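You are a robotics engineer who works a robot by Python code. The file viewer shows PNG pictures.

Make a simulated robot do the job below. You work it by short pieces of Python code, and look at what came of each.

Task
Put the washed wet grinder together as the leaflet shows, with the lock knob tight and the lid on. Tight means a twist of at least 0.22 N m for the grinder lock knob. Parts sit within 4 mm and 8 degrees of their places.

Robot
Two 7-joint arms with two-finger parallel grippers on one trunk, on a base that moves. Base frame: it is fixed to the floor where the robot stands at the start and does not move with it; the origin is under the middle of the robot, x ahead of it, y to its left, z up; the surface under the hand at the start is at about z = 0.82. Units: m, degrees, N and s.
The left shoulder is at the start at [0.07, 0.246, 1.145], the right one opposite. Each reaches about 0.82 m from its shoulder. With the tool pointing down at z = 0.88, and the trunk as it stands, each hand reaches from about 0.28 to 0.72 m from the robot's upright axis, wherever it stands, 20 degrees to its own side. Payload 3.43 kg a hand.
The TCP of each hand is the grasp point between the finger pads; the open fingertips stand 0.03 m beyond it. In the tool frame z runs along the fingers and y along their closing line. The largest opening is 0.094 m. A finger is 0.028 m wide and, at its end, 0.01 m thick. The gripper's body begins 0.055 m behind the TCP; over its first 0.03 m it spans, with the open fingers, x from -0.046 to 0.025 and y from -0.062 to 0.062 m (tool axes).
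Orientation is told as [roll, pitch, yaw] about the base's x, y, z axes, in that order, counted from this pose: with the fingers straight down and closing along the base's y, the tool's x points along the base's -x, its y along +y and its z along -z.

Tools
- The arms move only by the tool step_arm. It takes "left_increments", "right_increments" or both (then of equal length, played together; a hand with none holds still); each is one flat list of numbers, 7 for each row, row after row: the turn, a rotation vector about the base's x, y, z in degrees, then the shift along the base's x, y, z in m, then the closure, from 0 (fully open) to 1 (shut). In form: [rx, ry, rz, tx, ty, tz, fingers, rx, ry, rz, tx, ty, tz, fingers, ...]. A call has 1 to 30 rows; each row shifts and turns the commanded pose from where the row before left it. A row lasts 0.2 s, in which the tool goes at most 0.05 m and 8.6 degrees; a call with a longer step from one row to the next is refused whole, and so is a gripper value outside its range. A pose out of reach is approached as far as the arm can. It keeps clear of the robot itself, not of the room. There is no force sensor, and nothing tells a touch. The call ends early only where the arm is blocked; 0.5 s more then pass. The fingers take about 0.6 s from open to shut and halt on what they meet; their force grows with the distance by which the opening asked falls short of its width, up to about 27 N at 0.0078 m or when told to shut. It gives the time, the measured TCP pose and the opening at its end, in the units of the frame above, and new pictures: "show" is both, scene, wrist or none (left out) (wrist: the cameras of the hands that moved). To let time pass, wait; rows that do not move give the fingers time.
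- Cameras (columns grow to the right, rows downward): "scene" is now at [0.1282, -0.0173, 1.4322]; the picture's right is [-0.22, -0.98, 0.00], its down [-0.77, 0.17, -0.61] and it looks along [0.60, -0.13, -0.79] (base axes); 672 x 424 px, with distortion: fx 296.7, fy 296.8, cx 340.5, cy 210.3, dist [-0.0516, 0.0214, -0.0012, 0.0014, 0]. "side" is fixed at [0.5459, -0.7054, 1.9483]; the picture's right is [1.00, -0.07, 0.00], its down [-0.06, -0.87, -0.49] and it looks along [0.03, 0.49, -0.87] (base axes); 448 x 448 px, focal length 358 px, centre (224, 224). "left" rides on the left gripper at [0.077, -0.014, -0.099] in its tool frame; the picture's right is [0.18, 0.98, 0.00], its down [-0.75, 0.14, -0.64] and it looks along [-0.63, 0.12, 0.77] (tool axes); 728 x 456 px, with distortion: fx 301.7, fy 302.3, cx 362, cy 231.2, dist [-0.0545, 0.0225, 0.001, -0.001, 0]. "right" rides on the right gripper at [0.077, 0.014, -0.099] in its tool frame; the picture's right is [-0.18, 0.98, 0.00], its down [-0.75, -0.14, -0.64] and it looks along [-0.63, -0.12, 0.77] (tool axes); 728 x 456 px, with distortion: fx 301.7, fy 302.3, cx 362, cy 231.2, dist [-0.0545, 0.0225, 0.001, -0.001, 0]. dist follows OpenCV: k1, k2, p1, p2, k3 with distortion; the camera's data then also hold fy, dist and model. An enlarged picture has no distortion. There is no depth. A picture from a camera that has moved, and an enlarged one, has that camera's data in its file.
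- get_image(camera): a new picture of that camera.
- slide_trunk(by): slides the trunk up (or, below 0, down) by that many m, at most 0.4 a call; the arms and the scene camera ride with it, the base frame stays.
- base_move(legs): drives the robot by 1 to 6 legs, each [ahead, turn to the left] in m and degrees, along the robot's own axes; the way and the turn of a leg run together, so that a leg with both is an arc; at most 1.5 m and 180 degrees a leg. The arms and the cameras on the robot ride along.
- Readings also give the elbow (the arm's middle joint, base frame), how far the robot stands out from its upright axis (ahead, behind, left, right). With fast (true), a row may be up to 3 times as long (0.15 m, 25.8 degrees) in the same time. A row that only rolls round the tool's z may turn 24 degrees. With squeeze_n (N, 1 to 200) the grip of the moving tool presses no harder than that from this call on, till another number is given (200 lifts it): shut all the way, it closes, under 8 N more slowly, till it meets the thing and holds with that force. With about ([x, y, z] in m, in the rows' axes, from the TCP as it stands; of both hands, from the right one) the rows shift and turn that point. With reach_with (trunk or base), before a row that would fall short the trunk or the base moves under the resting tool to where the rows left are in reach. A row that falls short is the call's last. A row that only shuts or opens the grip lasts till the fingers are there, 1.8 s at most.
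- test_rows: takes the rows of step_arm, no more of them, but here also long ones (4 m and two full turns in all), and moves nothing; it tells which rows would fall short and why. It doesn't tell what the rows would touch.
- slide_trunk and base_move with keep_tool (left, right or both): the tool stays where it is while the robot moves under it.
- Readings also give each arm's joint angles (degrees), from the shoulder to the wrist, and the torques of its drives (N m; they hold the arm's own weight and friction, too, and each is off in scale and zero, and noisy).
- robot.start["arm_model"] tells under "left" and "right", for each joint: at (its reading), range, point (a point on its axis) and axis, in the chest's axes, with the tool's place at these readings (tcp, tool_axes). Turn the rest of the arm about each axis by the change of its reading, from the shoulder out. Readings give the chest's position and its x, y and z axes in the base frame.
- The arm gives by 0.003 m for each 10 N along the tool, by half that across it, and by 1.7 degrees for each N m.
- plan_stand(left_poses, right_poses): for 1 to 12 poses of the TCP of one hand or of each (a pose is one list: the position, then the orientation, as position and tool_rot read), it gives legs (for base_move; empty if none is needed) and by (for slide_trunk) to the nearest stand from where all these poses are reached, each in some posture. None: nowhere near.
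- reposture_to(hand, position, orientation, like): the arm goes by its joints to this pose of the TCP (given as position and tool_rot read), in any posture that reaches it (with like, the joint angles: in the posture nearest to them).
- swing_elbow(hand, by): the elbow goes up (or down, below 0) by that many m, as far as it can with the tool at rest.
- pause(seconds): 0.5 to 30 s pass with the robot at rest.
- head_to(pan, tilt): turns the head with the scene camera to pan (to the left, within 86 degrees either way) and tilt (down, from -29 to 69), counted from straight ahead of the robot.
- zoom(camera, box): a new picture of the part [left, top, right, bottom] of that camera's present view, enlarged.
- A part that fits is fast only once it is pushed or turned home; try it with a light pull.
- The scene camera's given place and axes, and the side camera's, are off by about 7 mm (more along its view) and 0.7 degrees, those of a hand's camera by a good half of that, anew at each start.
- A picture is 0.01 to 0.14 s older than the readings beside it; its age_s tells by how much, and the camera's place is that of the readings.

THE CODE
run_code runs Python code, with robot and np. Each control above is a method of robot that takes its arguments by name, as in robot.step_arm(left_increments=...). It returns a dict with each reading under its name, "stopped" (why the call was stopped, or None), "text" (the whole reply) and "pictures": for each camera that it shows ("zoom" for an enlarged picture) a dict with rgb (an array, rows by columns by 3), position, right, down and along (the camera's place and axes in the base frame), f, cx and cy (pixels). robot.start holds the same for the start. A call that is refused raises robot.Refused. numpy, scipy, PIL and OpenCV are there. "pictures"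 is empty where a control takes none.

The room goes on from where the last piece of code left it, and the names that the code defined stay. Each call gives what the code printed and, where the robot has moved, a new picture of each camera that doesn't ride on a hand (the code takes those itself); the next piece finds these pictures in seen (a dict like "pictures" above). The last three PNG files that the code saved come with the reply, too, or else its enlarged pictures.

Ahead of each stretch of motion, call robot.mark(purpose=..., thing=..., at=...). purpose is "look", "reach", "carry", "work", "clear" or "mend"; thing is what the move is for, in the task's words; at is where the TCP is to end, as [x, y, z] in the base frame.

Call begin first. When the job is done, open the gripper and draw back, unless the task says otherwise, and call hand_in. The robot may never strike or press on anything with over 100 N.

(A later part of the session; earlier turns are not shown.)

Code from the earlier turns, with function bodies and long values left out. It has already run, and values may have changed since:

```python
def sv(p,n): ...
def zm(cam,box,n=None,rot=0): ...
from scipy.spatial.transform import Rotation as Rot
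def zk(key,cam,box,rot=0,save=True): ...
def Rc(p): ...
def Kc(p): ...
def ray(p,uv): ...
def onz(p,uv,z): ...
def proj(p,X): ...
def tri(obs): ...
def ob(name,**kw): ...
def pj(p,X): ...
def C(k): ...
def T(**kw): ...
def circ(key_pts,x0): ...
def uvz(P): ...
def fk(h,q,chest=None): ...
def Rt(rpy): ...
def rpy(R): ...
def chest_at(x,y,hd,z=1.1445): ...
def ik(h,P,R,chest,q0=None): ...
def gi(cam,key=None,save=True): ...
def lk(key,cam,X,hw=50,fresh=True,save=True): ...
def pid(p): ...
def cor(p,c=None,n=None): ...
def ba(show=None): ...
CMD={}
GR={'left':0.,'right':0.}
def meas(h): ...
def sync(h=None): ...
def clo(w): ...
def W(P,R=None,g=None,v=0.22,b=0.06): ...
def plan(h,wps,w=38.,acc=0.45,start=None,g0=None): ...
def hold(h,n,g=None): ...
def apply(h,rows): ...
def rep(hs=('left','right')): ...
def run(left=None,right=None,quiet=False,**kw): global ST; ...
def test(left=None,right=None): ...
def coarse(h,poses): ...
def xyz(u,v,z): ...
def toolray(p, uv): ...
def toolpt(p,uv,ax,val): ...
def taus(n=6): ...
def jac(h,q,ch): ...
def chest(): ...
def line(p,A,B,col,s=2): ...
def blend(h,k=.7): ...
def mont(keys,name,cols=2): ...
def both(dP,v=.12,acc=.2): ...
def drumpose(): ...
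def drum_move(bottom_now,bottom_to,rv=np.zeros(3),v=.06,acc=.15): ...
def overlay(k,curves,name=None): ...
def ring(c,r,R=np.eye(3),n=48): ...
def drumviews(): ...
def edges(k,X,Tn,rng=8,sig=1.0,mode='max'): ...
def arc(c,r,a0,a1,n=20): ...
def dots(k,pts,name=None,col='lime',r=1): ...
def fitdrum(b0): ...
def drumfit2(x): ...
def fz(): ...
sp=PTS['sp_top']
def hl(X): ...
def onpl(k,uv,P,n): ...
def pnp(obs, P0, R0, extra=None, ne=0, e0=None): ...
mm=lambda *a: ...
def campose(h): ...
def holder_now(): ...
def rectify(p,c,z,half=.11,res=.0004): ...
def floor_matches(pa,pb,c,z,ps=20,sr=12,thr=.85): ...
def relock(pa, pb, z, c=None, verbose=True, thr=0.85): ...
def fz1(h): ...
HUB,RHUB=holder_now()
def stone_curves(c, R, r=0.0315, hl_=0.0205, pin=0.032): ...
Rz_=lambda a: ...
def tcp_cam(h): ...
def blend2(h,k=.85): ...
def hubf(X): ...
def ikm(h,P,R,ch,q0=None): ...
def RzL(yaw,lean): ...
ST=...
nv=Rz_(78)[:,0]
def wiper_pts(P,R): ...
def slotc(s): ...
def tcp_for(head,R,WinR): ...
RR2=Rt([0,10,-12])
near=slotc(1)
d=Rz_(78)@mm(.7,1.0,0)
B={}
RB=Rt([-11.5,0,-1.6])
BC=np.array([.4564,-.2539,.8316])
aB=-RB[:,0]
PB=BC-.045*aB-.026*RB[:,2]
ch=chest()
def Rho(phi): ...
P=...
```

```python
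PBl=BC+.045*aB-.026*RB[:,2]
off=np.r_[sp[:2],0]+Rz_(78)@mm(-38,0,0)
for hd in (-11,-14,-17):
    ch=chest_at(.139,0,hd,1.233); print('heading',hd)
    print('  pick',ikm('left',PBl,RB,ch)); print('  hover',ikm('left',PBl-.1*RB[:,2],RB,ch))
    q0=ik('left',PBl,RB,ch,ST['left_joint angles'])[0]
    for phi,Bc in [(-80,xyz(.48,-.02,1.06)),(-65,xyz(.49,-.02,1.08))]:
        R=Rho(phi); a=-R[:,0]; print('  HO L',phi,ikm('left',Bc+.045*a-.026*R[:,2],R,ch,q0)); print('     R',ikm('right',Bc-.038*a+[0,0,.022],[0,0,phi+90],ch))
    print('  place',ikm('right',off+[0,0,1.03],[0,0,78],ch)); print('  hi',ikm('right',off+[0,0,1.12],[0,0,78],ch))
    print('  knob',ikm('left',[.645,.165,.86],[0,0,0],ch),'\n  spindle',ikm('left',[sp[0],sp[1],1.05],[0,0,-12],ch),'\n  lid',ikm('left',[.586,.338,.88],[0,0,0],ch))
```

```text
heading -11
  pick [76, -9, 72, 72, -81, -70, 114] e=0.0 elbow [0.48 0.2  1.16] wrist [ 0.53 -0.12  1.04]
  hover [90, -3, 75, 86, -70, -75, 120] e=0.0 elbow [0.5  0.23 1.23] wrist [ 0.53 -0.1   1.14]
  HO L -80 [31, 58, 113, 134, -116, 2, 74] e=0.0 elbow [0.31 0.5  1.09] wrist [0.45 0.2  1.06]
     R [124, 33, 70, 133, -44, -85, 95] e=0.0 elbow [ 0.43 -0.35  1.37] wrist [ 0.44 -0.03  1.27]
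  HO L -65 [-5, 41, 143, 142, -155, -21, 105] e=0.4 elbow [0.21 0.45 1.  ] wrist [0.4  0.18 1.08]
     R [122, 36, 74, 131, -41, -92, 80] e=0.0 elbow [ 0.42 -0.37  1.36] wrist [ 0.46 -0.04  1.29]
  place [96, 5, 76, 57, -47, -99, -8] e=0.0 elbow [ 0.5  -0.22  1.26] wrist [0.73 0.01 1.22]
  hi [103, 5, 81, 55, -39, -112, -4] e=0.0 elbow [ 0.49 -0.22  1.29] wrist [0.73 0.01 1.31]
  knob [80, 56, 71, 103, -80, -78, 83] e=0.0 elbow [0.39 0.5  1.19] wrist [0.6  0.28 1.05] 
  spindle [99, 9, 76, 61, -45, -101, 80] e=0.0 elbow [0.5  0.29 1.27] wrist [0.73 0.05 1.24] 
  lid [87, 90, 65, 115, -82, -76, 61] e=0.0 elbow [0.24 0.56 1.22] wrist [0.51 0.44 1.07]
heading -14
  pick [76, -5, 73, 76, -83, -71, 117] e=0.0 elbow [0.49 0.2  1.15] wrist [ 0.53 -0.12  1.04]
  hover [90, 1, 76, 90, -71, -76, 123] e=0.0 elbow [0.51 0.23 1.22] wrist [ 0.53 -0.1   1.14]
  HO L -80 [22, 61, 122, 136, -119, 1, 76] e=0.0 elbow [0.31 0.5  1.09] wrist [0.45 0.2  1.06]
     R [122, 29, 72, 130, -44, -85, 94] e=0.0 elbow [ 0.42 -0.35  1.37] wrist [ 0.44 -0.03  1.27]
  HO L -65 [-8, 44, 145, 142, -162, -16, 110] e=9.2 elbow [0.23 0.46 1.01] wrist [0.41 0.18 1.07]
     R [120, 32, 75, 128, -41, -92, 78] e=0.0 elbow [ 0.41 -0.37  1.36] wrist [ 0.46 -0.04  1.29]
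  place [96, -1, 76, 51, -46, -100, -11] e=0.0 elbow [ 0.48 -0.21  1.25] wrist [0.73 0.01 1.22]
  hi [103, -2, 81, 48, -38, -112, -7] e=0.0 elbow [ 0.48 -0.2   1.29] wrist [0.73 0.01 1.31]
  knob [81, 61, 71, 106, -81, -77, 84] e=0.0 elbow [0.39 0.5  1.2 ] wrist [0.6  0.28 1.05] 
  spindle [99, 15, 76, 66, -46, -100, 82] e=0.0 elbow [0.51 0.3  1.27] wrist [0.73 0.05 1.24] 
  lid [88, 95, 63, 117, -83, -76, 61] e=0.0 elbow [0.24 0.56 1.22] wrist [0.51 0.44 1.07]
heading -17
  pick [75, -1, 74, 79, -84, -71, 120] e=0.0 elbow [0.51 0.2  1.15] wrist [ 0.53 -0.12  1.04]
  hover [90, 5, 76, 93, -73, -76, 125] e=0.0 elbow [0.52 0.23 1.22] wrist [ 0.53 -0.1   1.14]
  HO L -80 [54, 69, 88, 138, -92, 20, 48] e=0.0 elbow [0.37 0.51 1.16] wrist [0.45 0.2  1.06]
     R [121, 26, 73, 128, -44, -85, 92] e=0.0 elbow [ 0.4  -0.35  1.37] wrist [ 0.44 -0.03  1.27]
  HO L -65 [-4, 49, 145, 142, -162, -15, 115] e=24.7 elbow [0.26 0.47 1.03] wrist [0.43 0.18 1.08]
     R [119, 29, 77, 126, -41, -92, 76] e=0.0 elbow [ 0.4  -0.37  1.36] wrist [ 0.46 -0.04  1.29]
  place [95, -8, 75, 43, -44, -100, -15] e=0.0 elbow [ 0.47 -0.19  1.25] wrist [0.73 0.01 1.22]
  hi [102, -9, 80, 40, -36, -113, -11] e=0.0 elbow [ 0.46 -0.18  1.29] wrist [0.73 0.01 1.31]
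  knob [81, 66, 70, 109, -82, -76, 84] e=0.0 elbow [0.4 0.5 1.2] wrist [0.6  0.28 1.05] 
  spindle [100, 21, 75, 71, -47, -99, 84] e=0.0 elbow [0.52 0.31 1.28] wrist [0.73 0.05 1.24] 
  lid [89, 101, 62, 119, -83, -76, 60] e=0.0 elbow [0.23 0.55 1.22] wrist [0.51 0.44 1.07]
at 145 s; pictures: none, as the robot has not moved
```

```python
robot.mark(purpose='clear',thing='second wiper',at=[float(x) for x in xyz(.70,.04,1.15)])
P,R=CMD['right']
run(right=np.vstack([np.array([[0,0,0,0,0,-.001,1.]]),hold('right',1,clo(.03))]))
P,R=CMD['right']
run(right=plan('right',[W(P+[0,0,.025],v=.1,b=0),W(P+[.008,0,.09],b=.04),W(xyz(.70,.04,1.15),[0,0,-2],clo(.046))]))
lk('a','scene',HUB-[0,0,.02],56); lk('b','side',HUB-[0,0,.02],38)
robot.mark(purpose='reach',thing='pressure bar',at=[float(x) for x in PBl])
ST=robot.base_move(legs=[[0,-10]]); print(ST['stopped'],ST['robot x, y, heading']); sync(); rep()
```

```text
rows 2 t 145.8 chest z 1.2329
right [ 0.6637 -0.071   1.0153] [0.1, 10.0, -13.4] w 0.03 err mm [-0.9 -2.4  0.7] deg [ 0.1 -0.  -0.3] 
   q [107.0, 15.5, 60.3, 77.4, -31.7, -89.1, 88.3] tau [16.0, 0.51, 7.39, -3.23, 0.22, -0.06, -0.09] elbow uv [ 0.53 -0.22  1.3 ]
rows 7 t 148.0 chest z 1.2412
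right [ 0.6938 -0.0912  1.1503] [0.3, 0.1, -2.2] w 0.0462 err mm [-1.5 -0.5  0.3] deg [ 0.3  0.1 -0.2] 
   q [118.9, 18.0, 64.5, 76.3, -28.8, -99.4, 80.5] tau [15.6, 0.84, 6.91, -4.29, 0.09, -0.07, -0.04] elbow uv [ 0.5  -0.23  1.37]
None [0.1387, 0.0017, -11.9]
left [0.5437 0.074  1.1282] [0.0, -0.1, -75.3] w 0.0505 err mm [0. 0. 0.] deg [0. 0. 0.] 
   q [107.6, 55.4, 86.4, 127.5, -38.7, -112.8, 46.0] tau [11.6, -0.95, 7.39, -0.88, 0.05, -0.11, 0.04] elbow uv [0.4  0.49 1.3 ]
right [ 0.6701 -0.1877  1.1498] [0.3, 0.0, -12.1] w 0.0462 err mm [0. 0. 0.] deg [0. 0. 0.] 
   q [118.9, 18.1, 64.4, 76.4, -28.8, -99.3, 80.5] tau [15.71, 1.59, 7.13, -3.8, 0.01, 0.05, -0.05] elbow uv [ 0.45 -0.29  1.37]
at 150 s; pictures: scene, side, a.png, b.png
```

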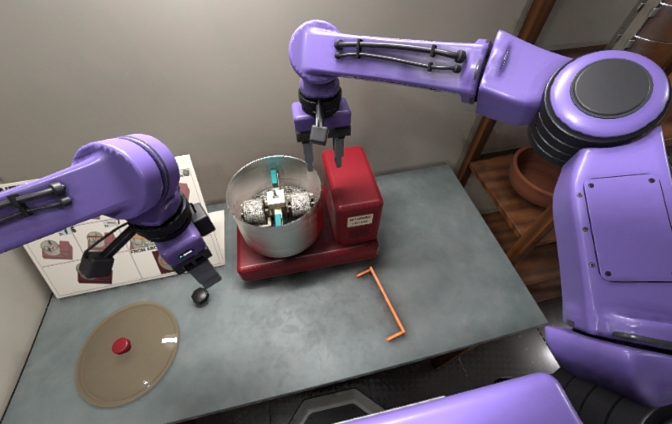

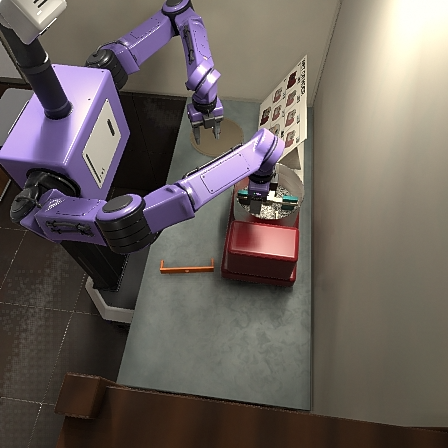

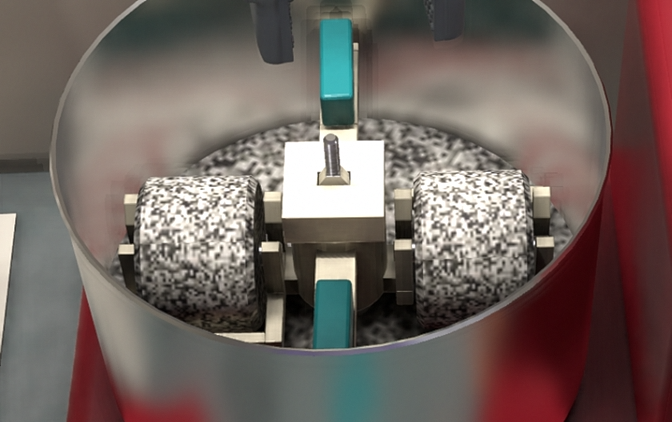

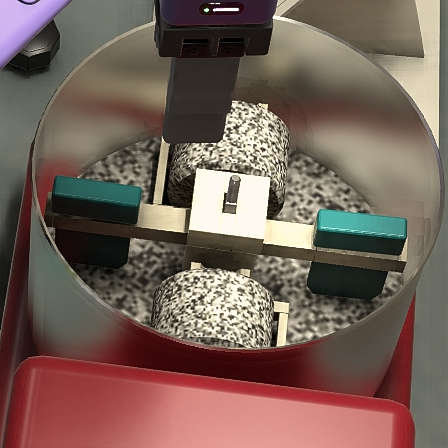

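```python
rl=plan('left',[W(xyz(.505,-.06,.99),[-8,0,-15],clo(.035),b=.08),W(PBl-.075*RB[:,2],RB,clo(.03),b=.02),W(PBl-.05*RB[:,2],v=.12)])
test(left=rl); run(left=rl)
gi('left','L18'); zk('b_l18','left',[250,0,490,260])
def bar_pts(Cc,R):
    # R: columns axis a, leg direction g, width direction
    m=[(a,g,w) for a in(-88,88) for g in(-3,3) for w in(-12,12)]+[(a,45,w) for a in(-88,-82,82,88) for w in(-2,2)]+[(6*np.cos(t),g,6*np.sin(t)) for t in np.linspace(0,6.28,12) for g in(-3,)]+[(a,g,12) for a in range(-80,81,20) for g in(-3,3)]
    return Cc+np.array(m)/1000@R.T
RBar=np.array([aB,RB[:,1],-RB[:,2]]).T; print(np.linalg.det(RBar))
overlay('b_l18',[(bar_pts(BC,RBar),'blue')])
```

```text
15 rows: every row is in reach
rows 15 t 153.1 chest z 1.2392
left [ 0.5015 -0.2396  0.9053] [-11.4, -0.3, -1.5] w 0.0306 err mm [-0.3  0.4 -0.8] deg [ 0.1 -0.3  0.1] 
   q [85.3, -5.3, 70.1, 81.0, -74.9, -69.1, 117.9] tau [13.95, -0.86, 8.28, 0.58, 0.07, 0.16, -0.02] elbow uv [0.49 0.21 1.21]
1.0
at 153 s; pictures: scene, side, L18.png, b_l18.png
```

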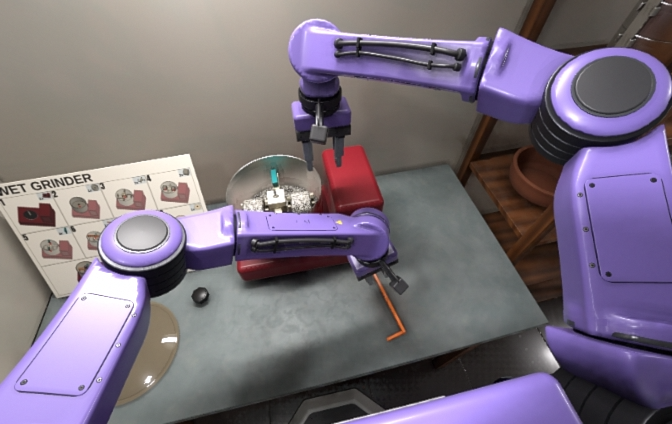

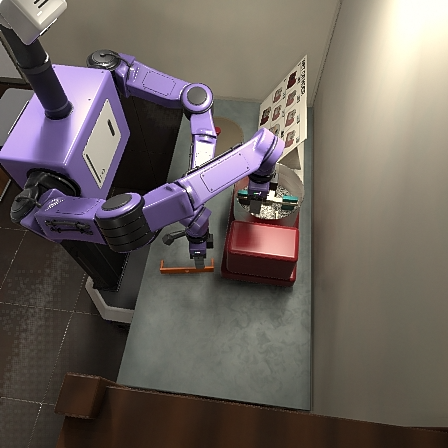

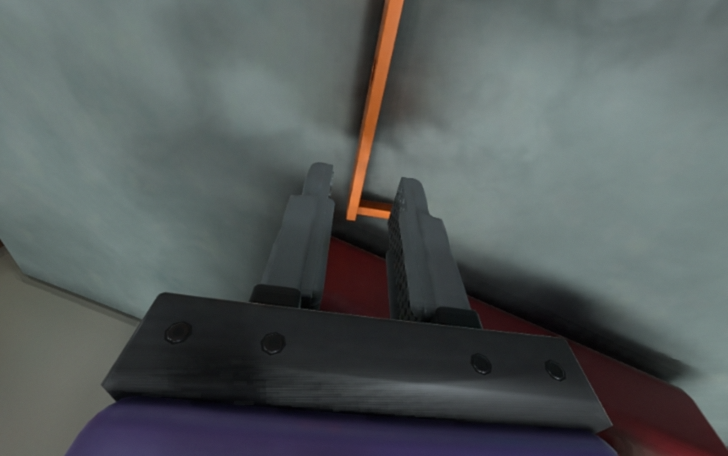

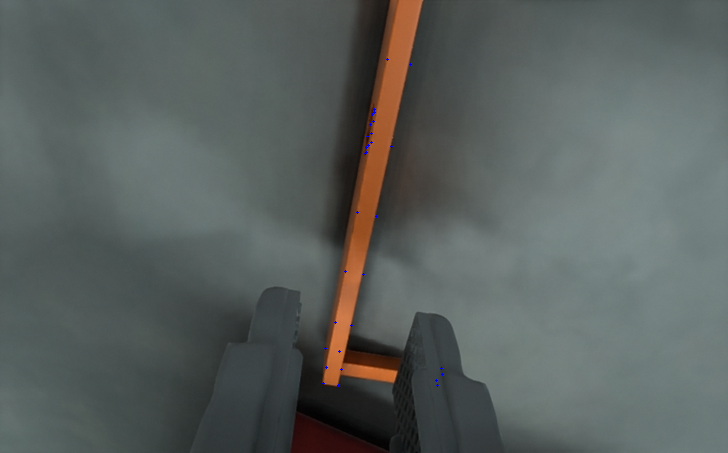

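```python
CMD['left']=(tcp_cam('left')[0],CMD['left'][1])
run(left=plan('left',[W(PBl-.0005*RB[:,1],RB,clo(.026),v=.07)]))
run(left=hold('left',1,1.)); zk('bg0','left',[250,0,490,260],save=False)
Pt,Rt_=tcp_cam('left'); BinL=(Rt_.T@(BC-Pt),Rt_.T@RBar); BinL[0][1]=0; print(BinL[0])
Rbh=np.array([Rz_(-12)[:,0],[0,0,-1.],np.cross(Rz_(-12)[:,0],[0,0,-1.])]).T
BH=xyz(.495,0.0,1.07); RL=Rbh@BinL[1].T; PL=BH-RL@BinL[0]
robot.mark(purpose='carry',thing='pressure bar',at=[float(x) for x in PL])
if .003<ST['left_width']<.008:
    P,R=CMD['left']; blend2('right',.5)
    rl=plan('left',[W(P+[-.004,.008,.055],v=.15,b=.035),W(PL,RL)])
    PRg=BH-.038*Rbh[:,0]+[0,0,.023]
    rr=plan('right',[W(PRg+[.025,-.005,.075],[0,0,-12],clo(.046),b=.035),W(PRg+[0,0,.04],v=.12)])
    rr=np.vstack([hold('right',max(0,len(rl)+3-len(rr))),rr]); print(len(rl),len(rr))
    test(left=rl,right=rr); run(left=rl,right=rr)
    zk('bg1','left',[250,0,490,260],save=False); mont(['bg0','bg1'],'m.png'); gi('right'); zk('bh_r','right',[230,0,500,290]); lk('b','side',BH,55)
```

```text
rows 5 t 154.8 chest z 1.2396
left [ 0.5031 -0.249   0.8579] [-11.3, 0.1, -1.6] w 0.0262 err mm [1.6 1.5 0.7] deg [ 0.2  0.1 -0. ] 
   q [79.2, -9.1, 67.5, 72.7, -77.9, -65.7, 113.9] tau [13.95, -2.74, 8.07, 0.18, 0.05, 0.27, -0.11] elbow uv [0.49 0.19 1.18]
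rows 1 t 155.4 chest z 1.2396
left [ 0.5034 -0.2493  0.8575] [-11.3, 0.1, -1.6] w 0.005 err mm [1.9 1.2 0.3] deg [ 0.2  0.1 -0. ] 
   q [79.2, -9.2, 67.5, 72.6, -77.9, -65.6, 113.8] tau [13.88, -3.15, 7.92, 0.49, 0.1, 0.04, 0.0] elbow uv [0.49 0.19 1.18]
[0.047  0.     0.0258]
right reading-cmd [-0.1  0.1 -0.6] cam-cmd [-0.6  1.5  0.9] [-0.09  0.09  0.04]
16 19
19 rows: every row is in reach
rows 19 t 159.8 chest z 1.2396
left [ 0.5394 -0.0773  1.0731] [-89.8, 0.2, -12.0] w 0.005 err mm [ 1.7 -0.8  3.1] deg [0.  0.1 0.1] 
   q [34.8, 52.3, 121.9, 116.9, -24.4, -40.3, 11.2] tau [10.98, 2.37, 7.6, 5.55, 0.67, 0.16, 0.02] elbow uv [0.34 0.48 1.09]
right [ 0.4493 -0.0822  1.1316] [0.3, -0.1, -12.1] w 0.0462 err mm [ 0.1  1.8 -1.4] deg [ 0.3 -0.2 -0.1] 
   q [135.3, 22.0, 68.0, 123.3, -31.4, -80.1, 108.6] tau [9.79, 2.57, 5.64, -4.6, -0.07, 0.05, -0.06] elbow uv [ 0.4  -0.31  1.43]
at 160 s; pictures: scene, side, m.png, bh_r.png, b.png
```

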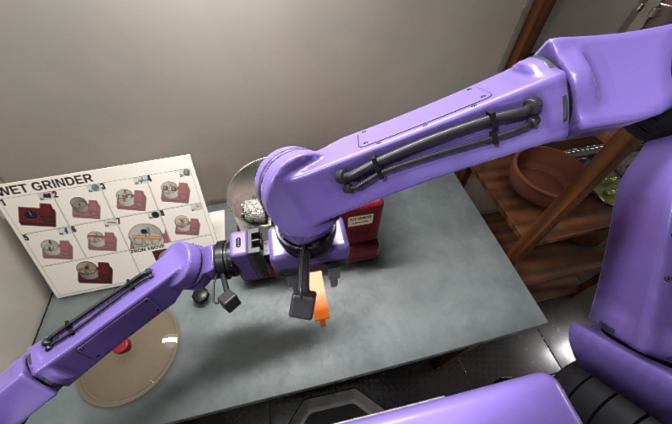

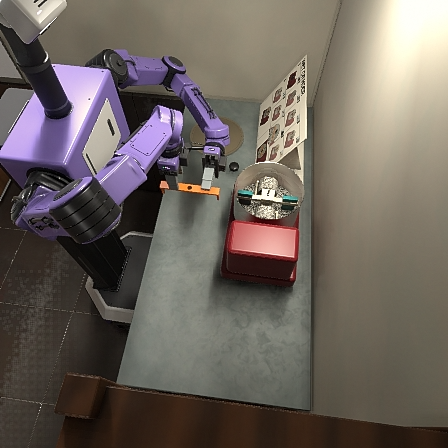

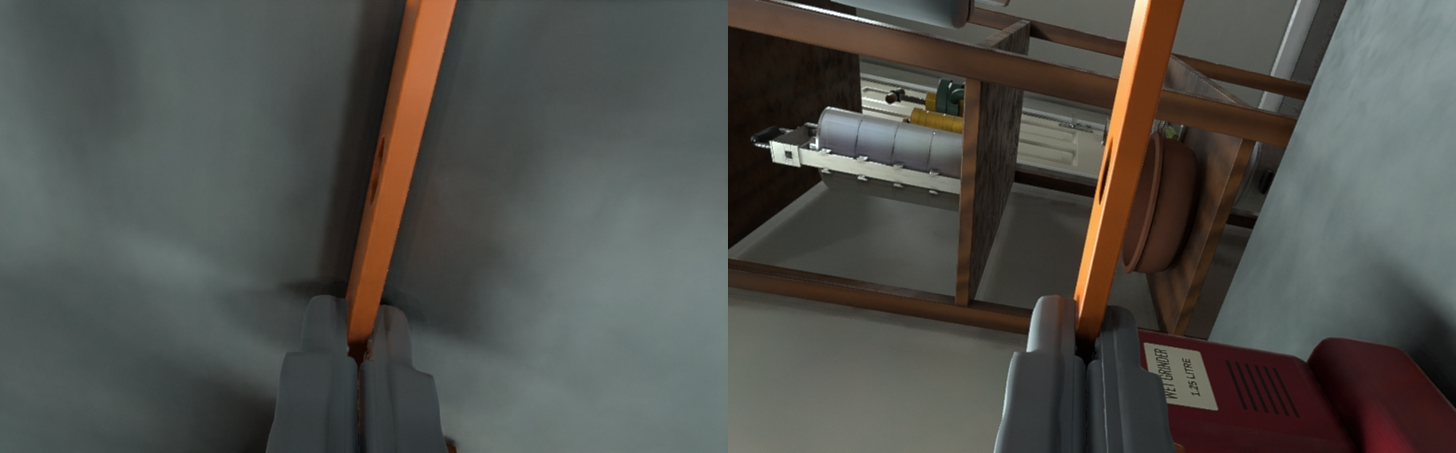

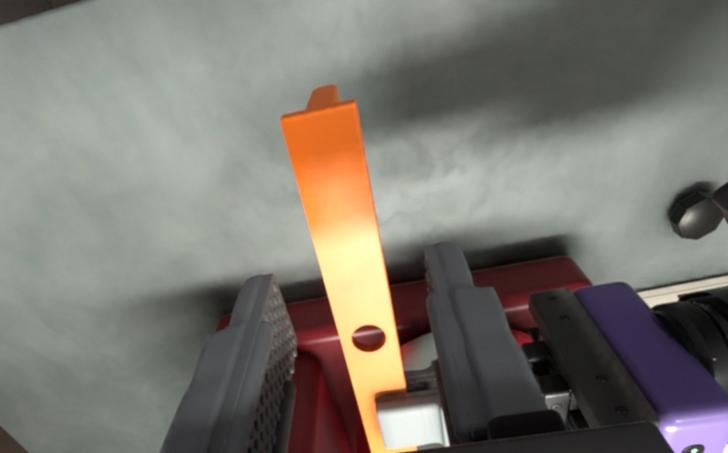

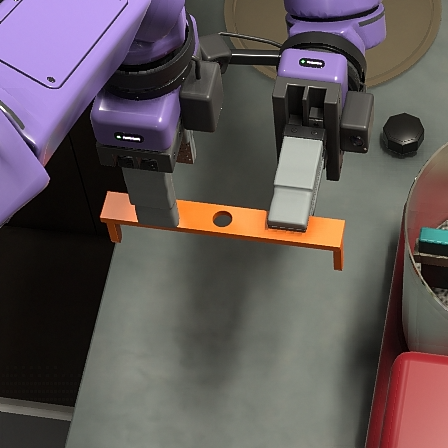

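```python
n1,e1=T(bh_r=(281,118),b=(100,218)); n2,e2=T(bh_r=(355,100),b=(106,192)); ho,e3=T(bh_r=(368,338),b=(222,218))
print(n1,e1,n2,e2,ho,e3,np.linalg.norm(n2-n1),np.linalg.norm(ho-(n1+n2)/2))
Pt,Rt_=tcp_cam('left'); Bc=Pt+Rt_@BinL[0]; Rb=Rt_@BinL[1]; print('by left',Bc-.0028*Rb[:,1],Rb[:,0])
zt=(ho[2]+Bc[2]+.0028)/2
p=[onz(C('bh_r'),uv,zt) for uv in [(281,118),(355,100),(368,338)]]; print(p,np.linalg.norm(p[0]-p[1]),np.linalg.norm(p[2]-(p[0]+p[1])/2))
av=p[2]-(p[0]+p[1])/2; yb=np.degrees(np.arctan2(av[1],av[0])); print('bar yaw',yb)
print('hole dia',np.linalg.norm(onz(C('bh_r'),(351,341),zt)-onz(C('bh_r'),(386,335),zt)))
Pr_,Rr_=tcp_cam('right'); print(Pr_)
```

```text
[ 0.3982 -0.0855  1.0744] [0.7 0.7] [ 0.4023 -0.0627  1.075 ] [1. 1.] [ 0.4862 -0.0922  1.0762] [0. 0.] 0.023157793316710865 0.08786304212129203
by left [ 0.488  -0.0911  1.0749] [ 0.9786 -0.206  -0.0005]
[array([ 0.3987, -0.085 ,  1.0756]), array([ 0.4032, -0.0623,  1.0756]), array([ 0.4867, -0.0924,  1.0756])] 0.02314777314763515 0.08779704916872308
bar yaw -12.312300927472082
hole dia 0.015076144968542326
[ 0.4498 -0.0822  1.1333]
at 160 s; pictures: none, as the robot has not moved
```

```python
aH=Rz_(yb)[:,0]; PRg=np.r_[(p[2]-.040*aH)[:2],zt-.0028+.023]; YBr=[0,0,yb]
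robot.mark(purpose='reach',thing='pressure bar',at=[float(x) for x in PRg])
CMD['right']=((Pr_+meas('right')[0])/2,CMD['right'][1])
run(right=plan('right',[W(PRg+[0,0,.018],YBr,clo(.04),b=.008,v=.07),W(PRg,v=.05)]))
zk('br0','right',[230,0,500,290]); gi('left'); zk('bl0','left',[230,0,500,200])
```

```text
rows 4 t 161.0 chest z 1.2418
right [ 0.448  -0.0854  1.0944] [0.3, 0.0, -12.1] w 0.04 err mm [ 0.3 -1.6 -1.4] deg [ 0.3 -0.1  0.2] 
   q [132.3, 21.0, 64.8, 125.7, -38.6, -74.7, 109.3] tau [9.84, 1.74, 6.05, -3.98, -0.06, 0.07, 0.0] elbow uv [ 0.42 -0.31  1.42]
at 161 s; pictures: scene, side, br0.png, bl0.png
```

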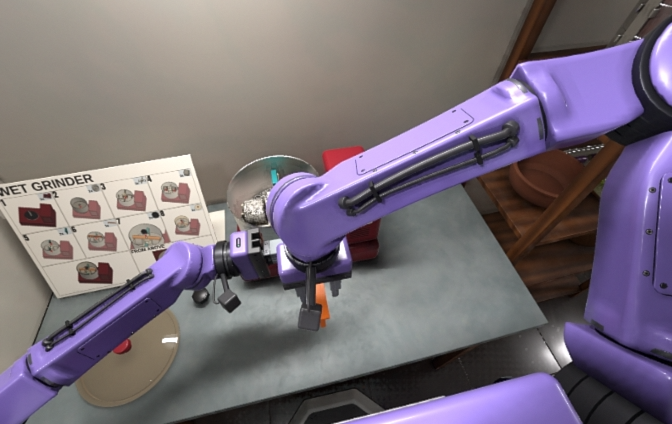

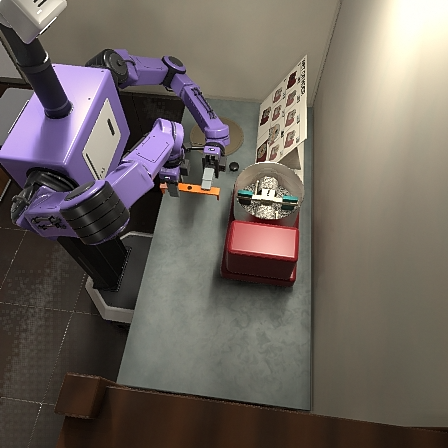

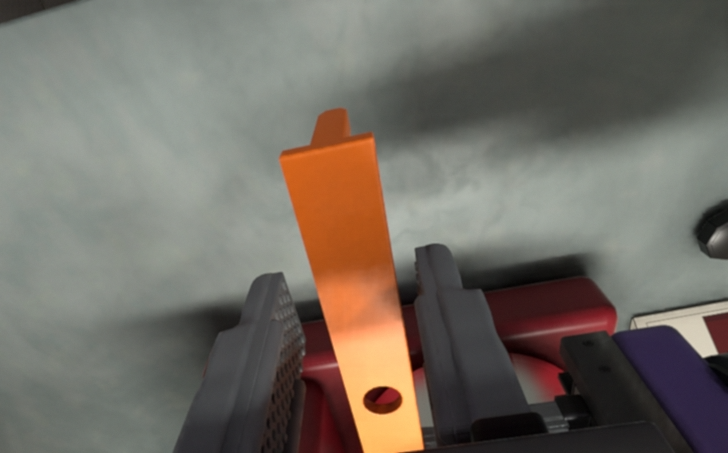

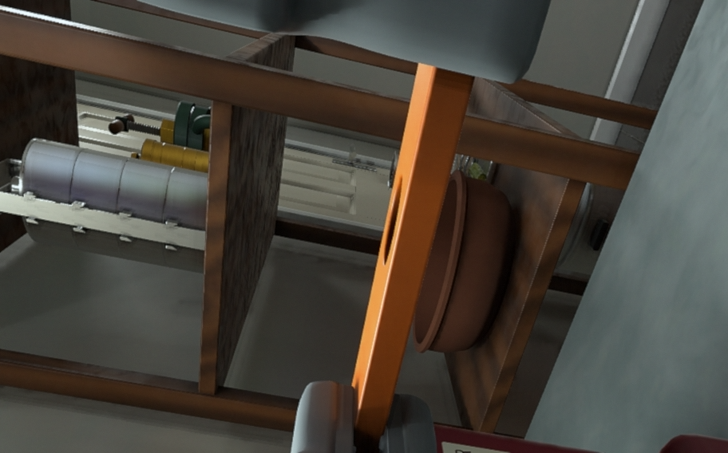

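```python
def octa(k,pts,z):
    X=np.array([onz(C(k),uv,z) for uv in pts]); c=X.mean(0); a=np.arctan2(X[:,1]-c[1],X[:,0]-c[0]); ph=np.degrees(np.angle(np.exp(8j*a).mean()))/8
    return c,np.linalg.norm(X[:,:2]-c[:2],axis=1).mean(),(ph+22.5)%45
kc,kr,kph=octa('s_l',[(484,353),(518,350),(545,371),(547,400),(525,422),(491,424),(464,405),(462,375)],.8455); print(kc,kr,kph)
run(right=np.vstack([np.array([[0,0,0,*(Rz_(78)@mm(1.3,0,.7)),GR['right']]]),hold('right',1,1.)]))
zk('br1','right',[230,0,500,290])
HY=76.9
robot.mark(purpose='carry',thing='pressure bar',at=[float(x) for x in np.r_[sp[:2],1.031]+Rz_(HY)@mm(-40,0,0)])
if .02<ST['right_width']<.026:
    run(left=hold('left',1,clo(.028)),quiet=True); blend2('right',.6); blend2('left',.6)
    P,R=CMD['left']; YK=[0,0,kph]
    rl=plan('left',[W(P+.06*nv,b=.03,v=.15),W(np.r_[kc[:2],0]+[-.03,0,1.02],YK,clo(.055),b=.06),W(np.r_[kc[:2],.915],YK,v=.15)])
    P,R=CMD['right']; Ph=np.r_[sp[:2],0]+Rz_(HY)@mm(-40,0,0)
    rr=plan('right',[W(P+[.03,-.015,.04],[0,0,-5],b=.04,v=.15),W(Ph+[0,0,1.13],[0,0,HY],b=.015),W(Ph+[0,0,1.078],v=.1)])
    rr=np.vstack([hold('right',3),rr])
    test(left=rl,right=rr); run(left=rl,right=rr)
    gi('right'); zk('br2','right',[230,0,500,290]); lk('a','scene',HUB+[0,0,.02],60); lk('b','side',HUB+[0,0,.02],40)
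```

```text
[0.6443 0.1649 0.8455] 0.019557884635791226 13.795669981911026
rows 2 t 161.8 chest z 1.2418
right [ 0.4471 -0.0852  1.0946] [0.2, 0.1, -12.0] w 0.0231 err mm [-0.8 -2.6 -1.9] deg [0.2 0.1 0.3] 
   q [132.2, 20.8, 64.8, 125.4, -38.4, -74.8, 109.1] tau [10.11, 3.32, 5.91, -4.4, 0.01, -0.1, -0.03] elbow uv [ 0.41 -0.3   1.42]
right reading-cmd [-0.5 -2.5 -2. ] cam-cmd [-0.1 -1.5  0. ] [0.09 0.11 0.22]
left reading-cmd [ 2.  -1.   3.3] cam-cmd [2.  0.8 2.2] [-0.02  0.18  0.03]
21 rows: every row is in reach
rows 21 t 167.2 chest z 1.2425
left [0.6443 0.165  0.9156] [0.0, 0.1, 13.7] w 0.0549 err mm [0.  0.1 0.6] deg [-0.   0.1 -0.1] 
   q [61.2, 61.9, 101.0, 108.4, -78.0, -96.5, 101.8] tau [12.1, 3.13, 8.58, 2.94, 0.03, 0.04, -0.02] elbow uv [0.36 0.51 1.17]
right [ 0.7224 -0.1231  1.0772] [-0.1, -0.1, 76.5] w 0.0229 err mm [ 2.3  0.2 -0.8] deg [ 0.1 -0.1 -0.4] 
   q [96.6, 3.8, 83.0, 54.6, -46.8, -107.2, -4.1] tau [17.58, 0.89, 6.52, -1.27, -0.08, 0.07, -0.07] elbow uv [ 0.49 -0.22  1.27]
at 167 s; pictures: scene, side, br2.png, a.png, b.png
```

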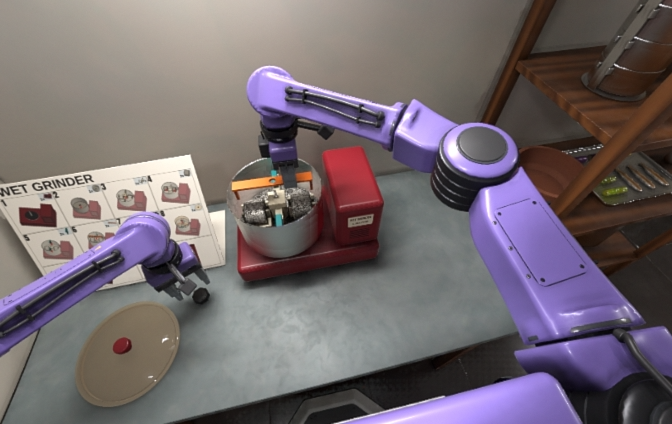

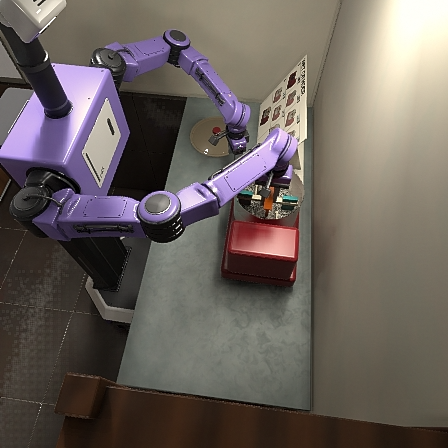

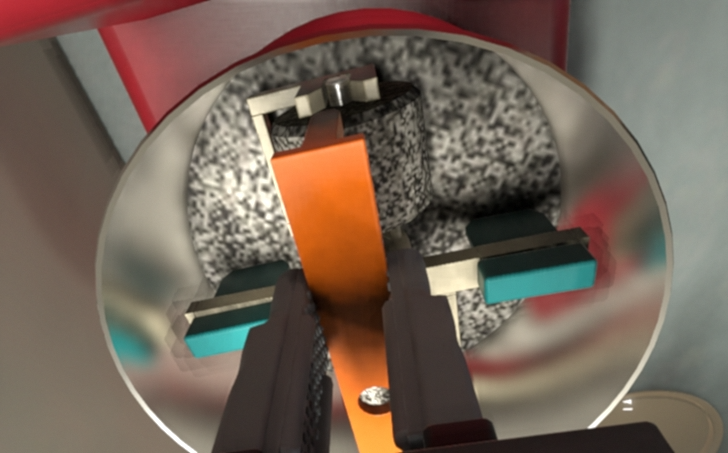

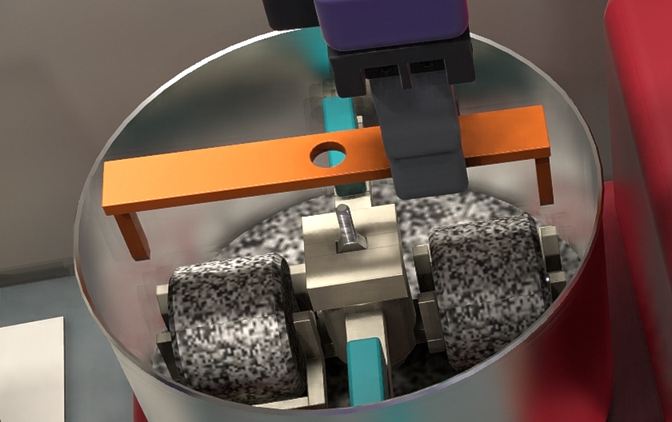

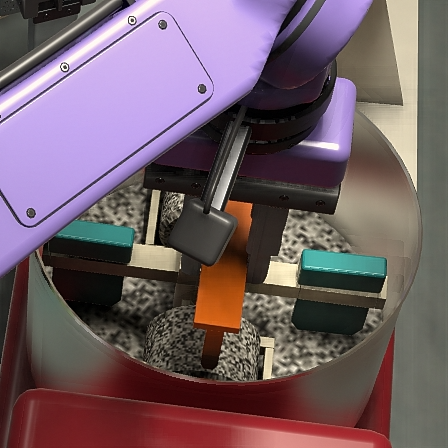

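```python
obs=[('a',(104,161),mm(88,-11.6,0)),('a',(103,208),mm(88,11.6,0)),('a',(543,105),mm(-88,-11.6,0)),('a',(549,147),mm(-88,11.6,0)),('a',(328,154),mm(0,0,0)),
('b',(194,322),mm(-88,11.6,0)),('b',(240,328),mm(-88,-11.6,0)),('br2',(272,157),mm(-88,-11.6,0)),('br2',(364,138),mm(-88,11.6,0)),('br2',(376,399),mm(0,0,0))]
Pb,Rb,_,r=pnp(obs,np.r_[sp[:2],1.058],Rz_(HY)); print(hubf(Pb),Rot.from_matrix(Rb).as_euler('xyz',degrees=True),r)
print('scene: stud',hubf(onz(C('a'),(343,207),1.0305)),'hole',hubf(onz(C('a'),(328,154),Pb[2])))
print('scene bar ends',[hubf(onz(C('a'),uv,Pb[2])) for uv in [(103.5,184.5),(546,126)]])
print('scene forks',[hubf(onz(C('a'),uv,.981)) for uv in [(549,232),(556,276),(163,291),(163,337)]])
print('hand: forks',[hubf(onz(C('br2'),uv,.981)) for uv in [(309,102),(365,89)]],'pin',hubf(onz(C('br2'),(337,90),.958)),'bar end',[hubf(onz(C('br2'),uv,Pb[2])) for uv in [(272,157),(364,138),(376,399)]])
print('hand: wipers',[hubf(onz(C('br2'),uv,1.001)) for uv in [(189,345),(594,273)]])
print('side: wipers',[hubf(onz(C('b'),uv,1.001)) for uv in [(50,228),(387,264)]],'bar end',[hubf(onz(C('b'),uv,Pb[2])) for uv in [(194,322),(240,328)]])
```

```text
[ 0.9 -3.8 51.3] [-3.8897  1.0339 76.039 ] [ 0.2  0.6 -0.4 -1.  -3.2 -1.4 -2.5 -0.2 -2.   0.2  1.3  0.3 -0.2 -0.4 -0.3 -0.8  1.1 -2.7  0.2 -1.2]
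scene: stud [-0.9  1.3 24.3] hole [ 0.1 -3.7 51.3]
scene bar ends [array([88.3, -5. , 51.3]), array([-88.2,  -1.5,  51.3])]
scene forks [array([-85.2, -10.4, -25.2]), array([-84.5,  15.3, -25.2]), array([ 84.7, -10.9, -25.2]), array([ 84.9,  14.6, -25.2])]
hand: forks [array([-84.3, -10.4, -25.2]), array([-83.9,  11.2, -25.2])] pin [-82.4  -0.7 -48.2] bar end [array([-86.7, -12.9,  51.3]), array([-85.9,  10.4,  51.3]), array([ 1.5, -4. , 51.3])]
hand: wipers [array([  0.1, -94.6,  -5.2]), array([ 2.3, 93.8, -5.2])]
side: wipers [array([-0.1, 96.2, -5.2]), array([  4.2, -95.2,  -5.2])] bar end [array([-86.1,  11.5,  51.3]), array([-86.1, -12.6,  51.3])]
at 167 s; pictures: none, as the robot has not moved
```

```python
zk('br3','right',[290,30,414,108]); lk('a2','scene',Pb+Rb@mm(-60,0,-35),45); lk('a3','scene',Pb+Rb@mm(70,0,-35),45)
```

```text
at 167 s; pictures: br3.png, a2.png, a3.png
```

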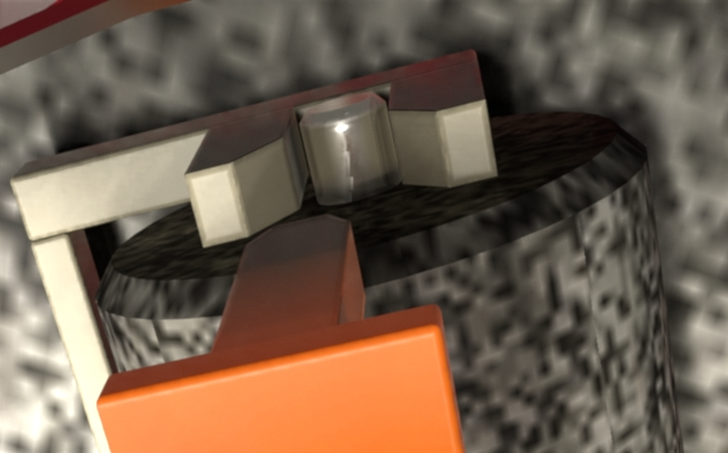

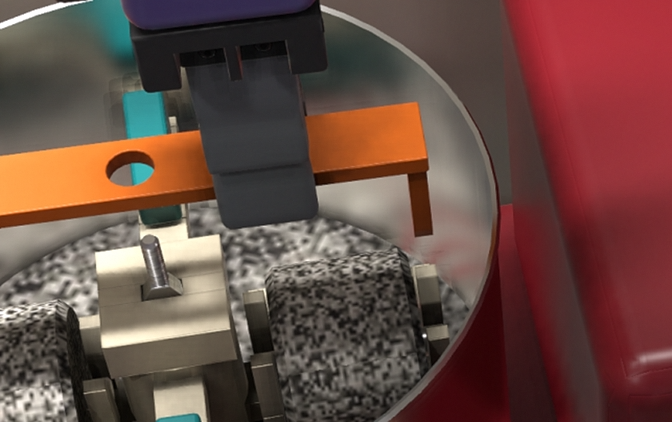

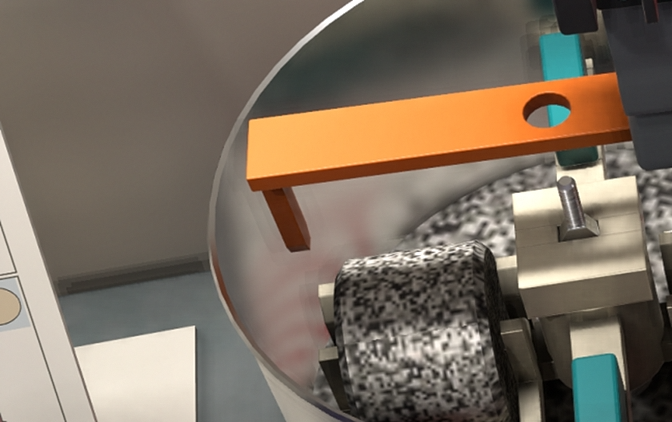

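```python
X,e=T(br3=(328,215),a2=(432,234)); print('tip near outer corner',hubf(X),e); zt=X[2]
print('hand: tip',[hubf(onz(C('br3'),uv,zt)) for uv in [(277,224),(328,215)]],'chamfer',[hubf(onz(C('br3'),uv,zt+.004)) for uv in [(247,245),(349,222)]])
print('hand: bar end',[hubf(onz(C('br3'),uv,Pb[2])) for uv in [(99,402),(443,324)]])
print('hand: prong tips',[hubf(onz(C('br3'),uv,.981)) for uv in [(228,165),(247,238),(438,110),(449,187)]])
print('scene: tips',hubf(onz(C('a2'),(424,235),zt)),hubf(onz(C('a3'),(298,250),zt)))
print('scene: prongs',[hubf(onz(C(k),uv,.981)) for k,uv in [('a2',(428,271)),('a2',(436,332)),('a3',(326,290)),('a3',(326,353))]])
print('scene stud/hole',hubf(onz(C('a2'),(149,239),1.0305)),hubf(onz(C('a2'),(130,168),Pb[2])))
```

```text
tip near outer corner [-86.7   1.2   6.9] [1. 1.]
hand: tip [array([-86. ,  -3.7,   6.9]), array([-85.7,   0.9,   6.9])] chamfer [array([-85.7,  -6.2,  10.9]), array([-85.5,   2.8,  10.9])]
hand: bar end [array([-86. , -13.4,  51.3]), array([-85.7,  10.6,  51.3])]
hand: prong tips [array([-86.7, -10.8, -25.2]), array([-79.8, -10.8, -25.2]), array([-86.7,  11.3, -25.2]), array([-79.8,  11. , -25.2])]
scene: tips [-85.    1.5   6.9] [85.6 -2.2  6.9]
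scene: prongs [array([-85.8, -10.7, -25.2]), array([-84.5,  15.8, -25.2]), array([ 85.1, -11.6, -25.2]), array([ 85.3,  14.6, -25.2])]
scene stud/hole [-0.5  1.4 24.3] [ 0.1 -3.5 51.3]
at 167 s; pictures: none, as the robot has not moved
```

```python
P,R=CMD['right']; d=Rz_(78)@mm(-.7,3.6,0); f0=fz1('right')
run(right=plan('right',[W(P+d+[0,0,-.012],Rz_(1.3)@R,v=.04,b=.006),W(P+d+[0,0,-.033],v=.04)],acc=.15)); print(f0,fz1('right'))
gi('right'); zk('br3','right',[280,30,430,125]); lk('a','scene',HUB+[0,0,.0],60); lk('b','side',HUB+[0,0,.0],40)
```

```text
rows 6 t 168.7 chest z 1.2425
right [ 0.7169 -0.1215  1.0451] [-0.2, -0.2, 78.1] w 0.0229 err mm [0.5 1.8 0.1] deg [ 0.2 -0.2 -0.1] 
   q [94.2, 5.1, 81.2, 57.4, -50.1, -102.3, -6.6] tau [17.09, 0.98, 6.2, -1.43, -0.37, -0.31, -0.07] elbow uv [ 0.49 -0.23  1.26]
31.1 30.0
at 169 s; pictures: scene, side, br3.png, a.png, b.png
```

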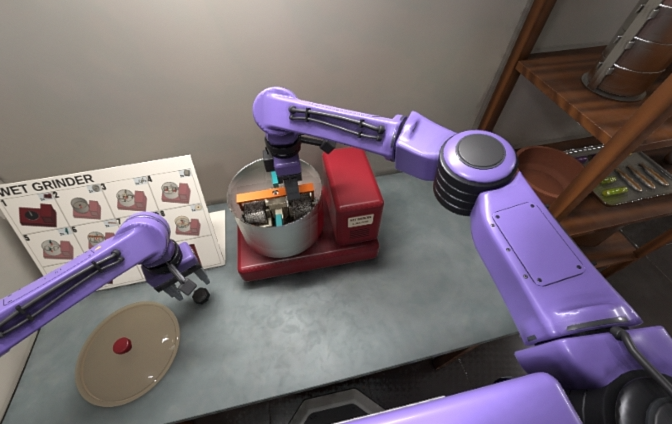

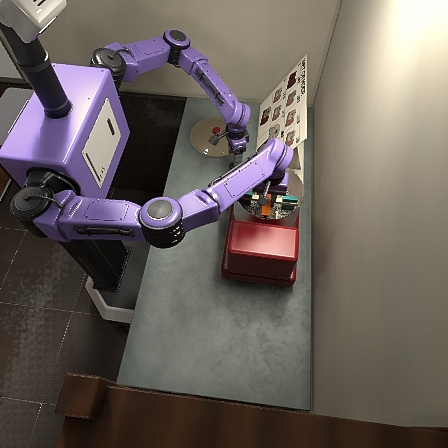

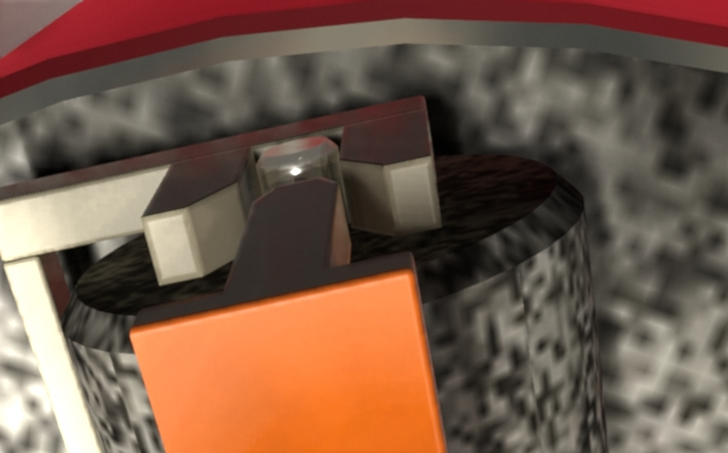

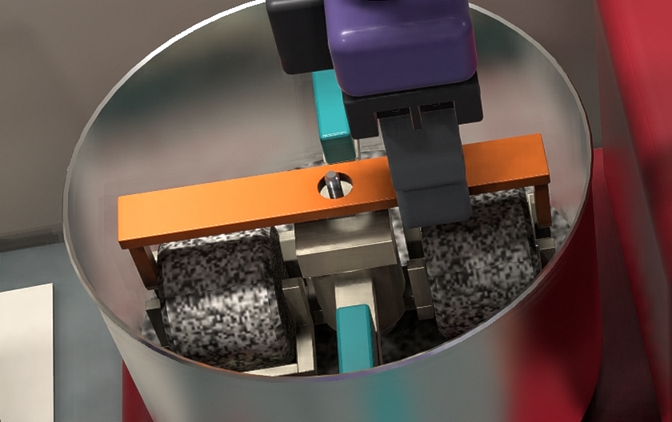

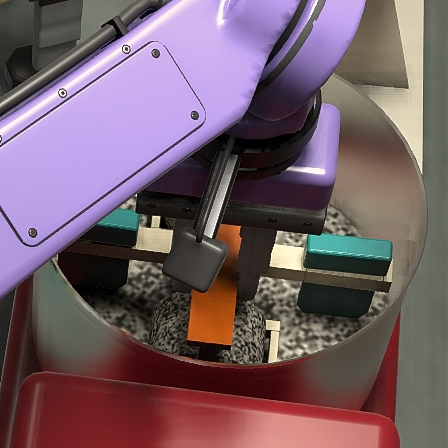

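```python
print(hubf(onz(C('a'),(332,177),1.0305)),hubf(onz(C('a'),(335,185),Pb[2]-.0325)))
P,R=CMD['right']
run(right=plan('right',[W(P+Rz_(78)@mm(-.5,0,0)+[0,0,-.0135],v=.018)],acc=.1)); print(fz1('right'))
gi('right'); zk('br3','right',[280,30,430,125]); lk('a','scene',HUB+[0,0,.0],60); lk('b','side',HUB+[0,0,.0],40)
```

```text
[-0.6  3.  24.3] [-0.9  2.7 18.8]
rows 5 t 170.0 chest z 1.2415
right [ 0.7181 -0.1233  1.0324] [-0.3, -0.3, 78.1] w 0.0229 err mm [1.8 0.4 0.9] deg [ 0.2 -0.4 -0.1] 
   q [93.3, 5.2, 80.6, 57.5, -51.2, -100.7, -7.2] tau [16.3, 0.82, 5.8, -1.32, -0.06, -0.52, -0.11] elbow uv [ 0.49 -0.23  1.26]
28.5
at 170 s; pictures: scene, side, br3.png, a.png, b.png
```

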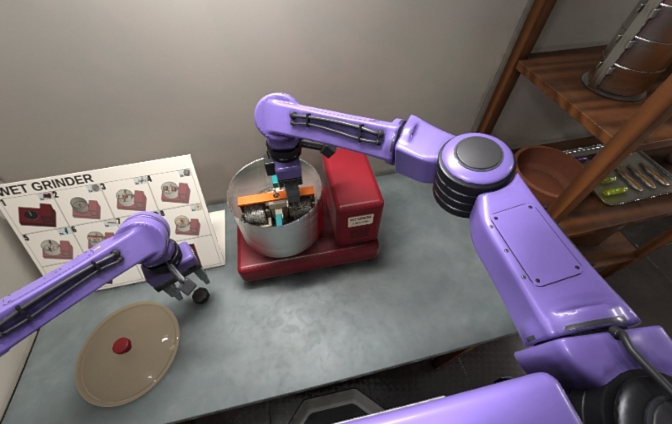

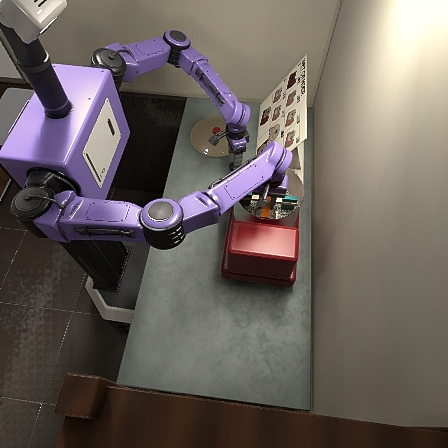

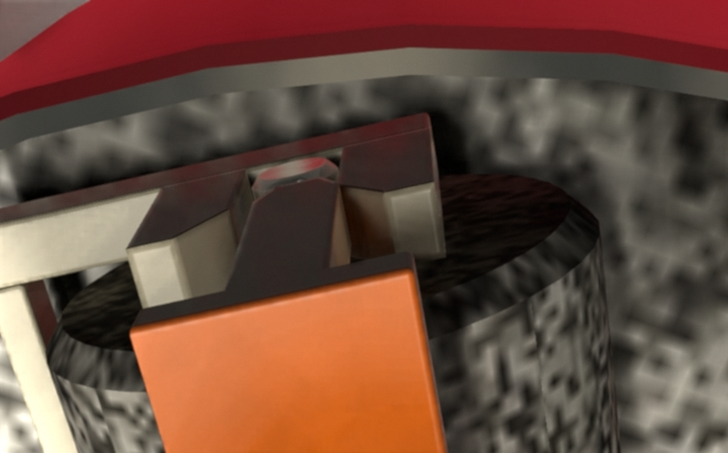

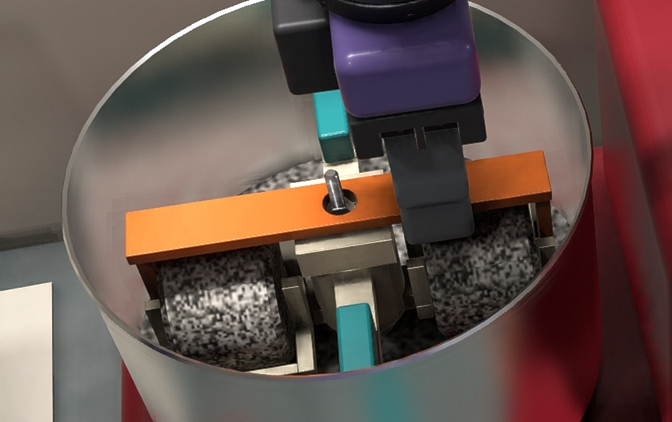

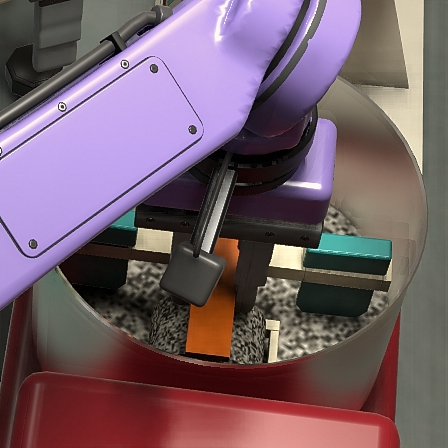

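```python
P,R=CMD['right']
run(right=plan('right',[W(P+[0,0,-.002],v=.01)],acc=.1)); print(fz1('right'))
robot.mark(purpose='clear',thing='pressure bar',at=[float(x) for x in xyz(.56,-.24,1.15)])
run(right=hold('right',1,clo(.04)),quiet=True)
gi('left'); lk('k_l','left',kc,62,fresh=False); lk('a','scene',HUB+[0,0,.0],60)
print(pj(C('k_l'),kc))
```

```text
rows 2 t 171.1 chest z 1.2388
right [ 0.7173 -0.1238  1.0326] [-0.3, 0.1, 77.9] w 0.0229 err mm [ 1.  -0.1  3.1] deg [-0.2 -0.3 -0.3] 
   q [93.6, 5.3, 80.3, 57.9, -51.0, -100.9, -7.0] tau [16.36, 0.82, 5.93, -0.74, 0.1, -0.46, -0.11] elbow uv [ 0.49 -0.23  1.25]
28.7
[[362.4003 227.5706]]
at 172 s; pictures: scene, side, k_l.png, a.png
```

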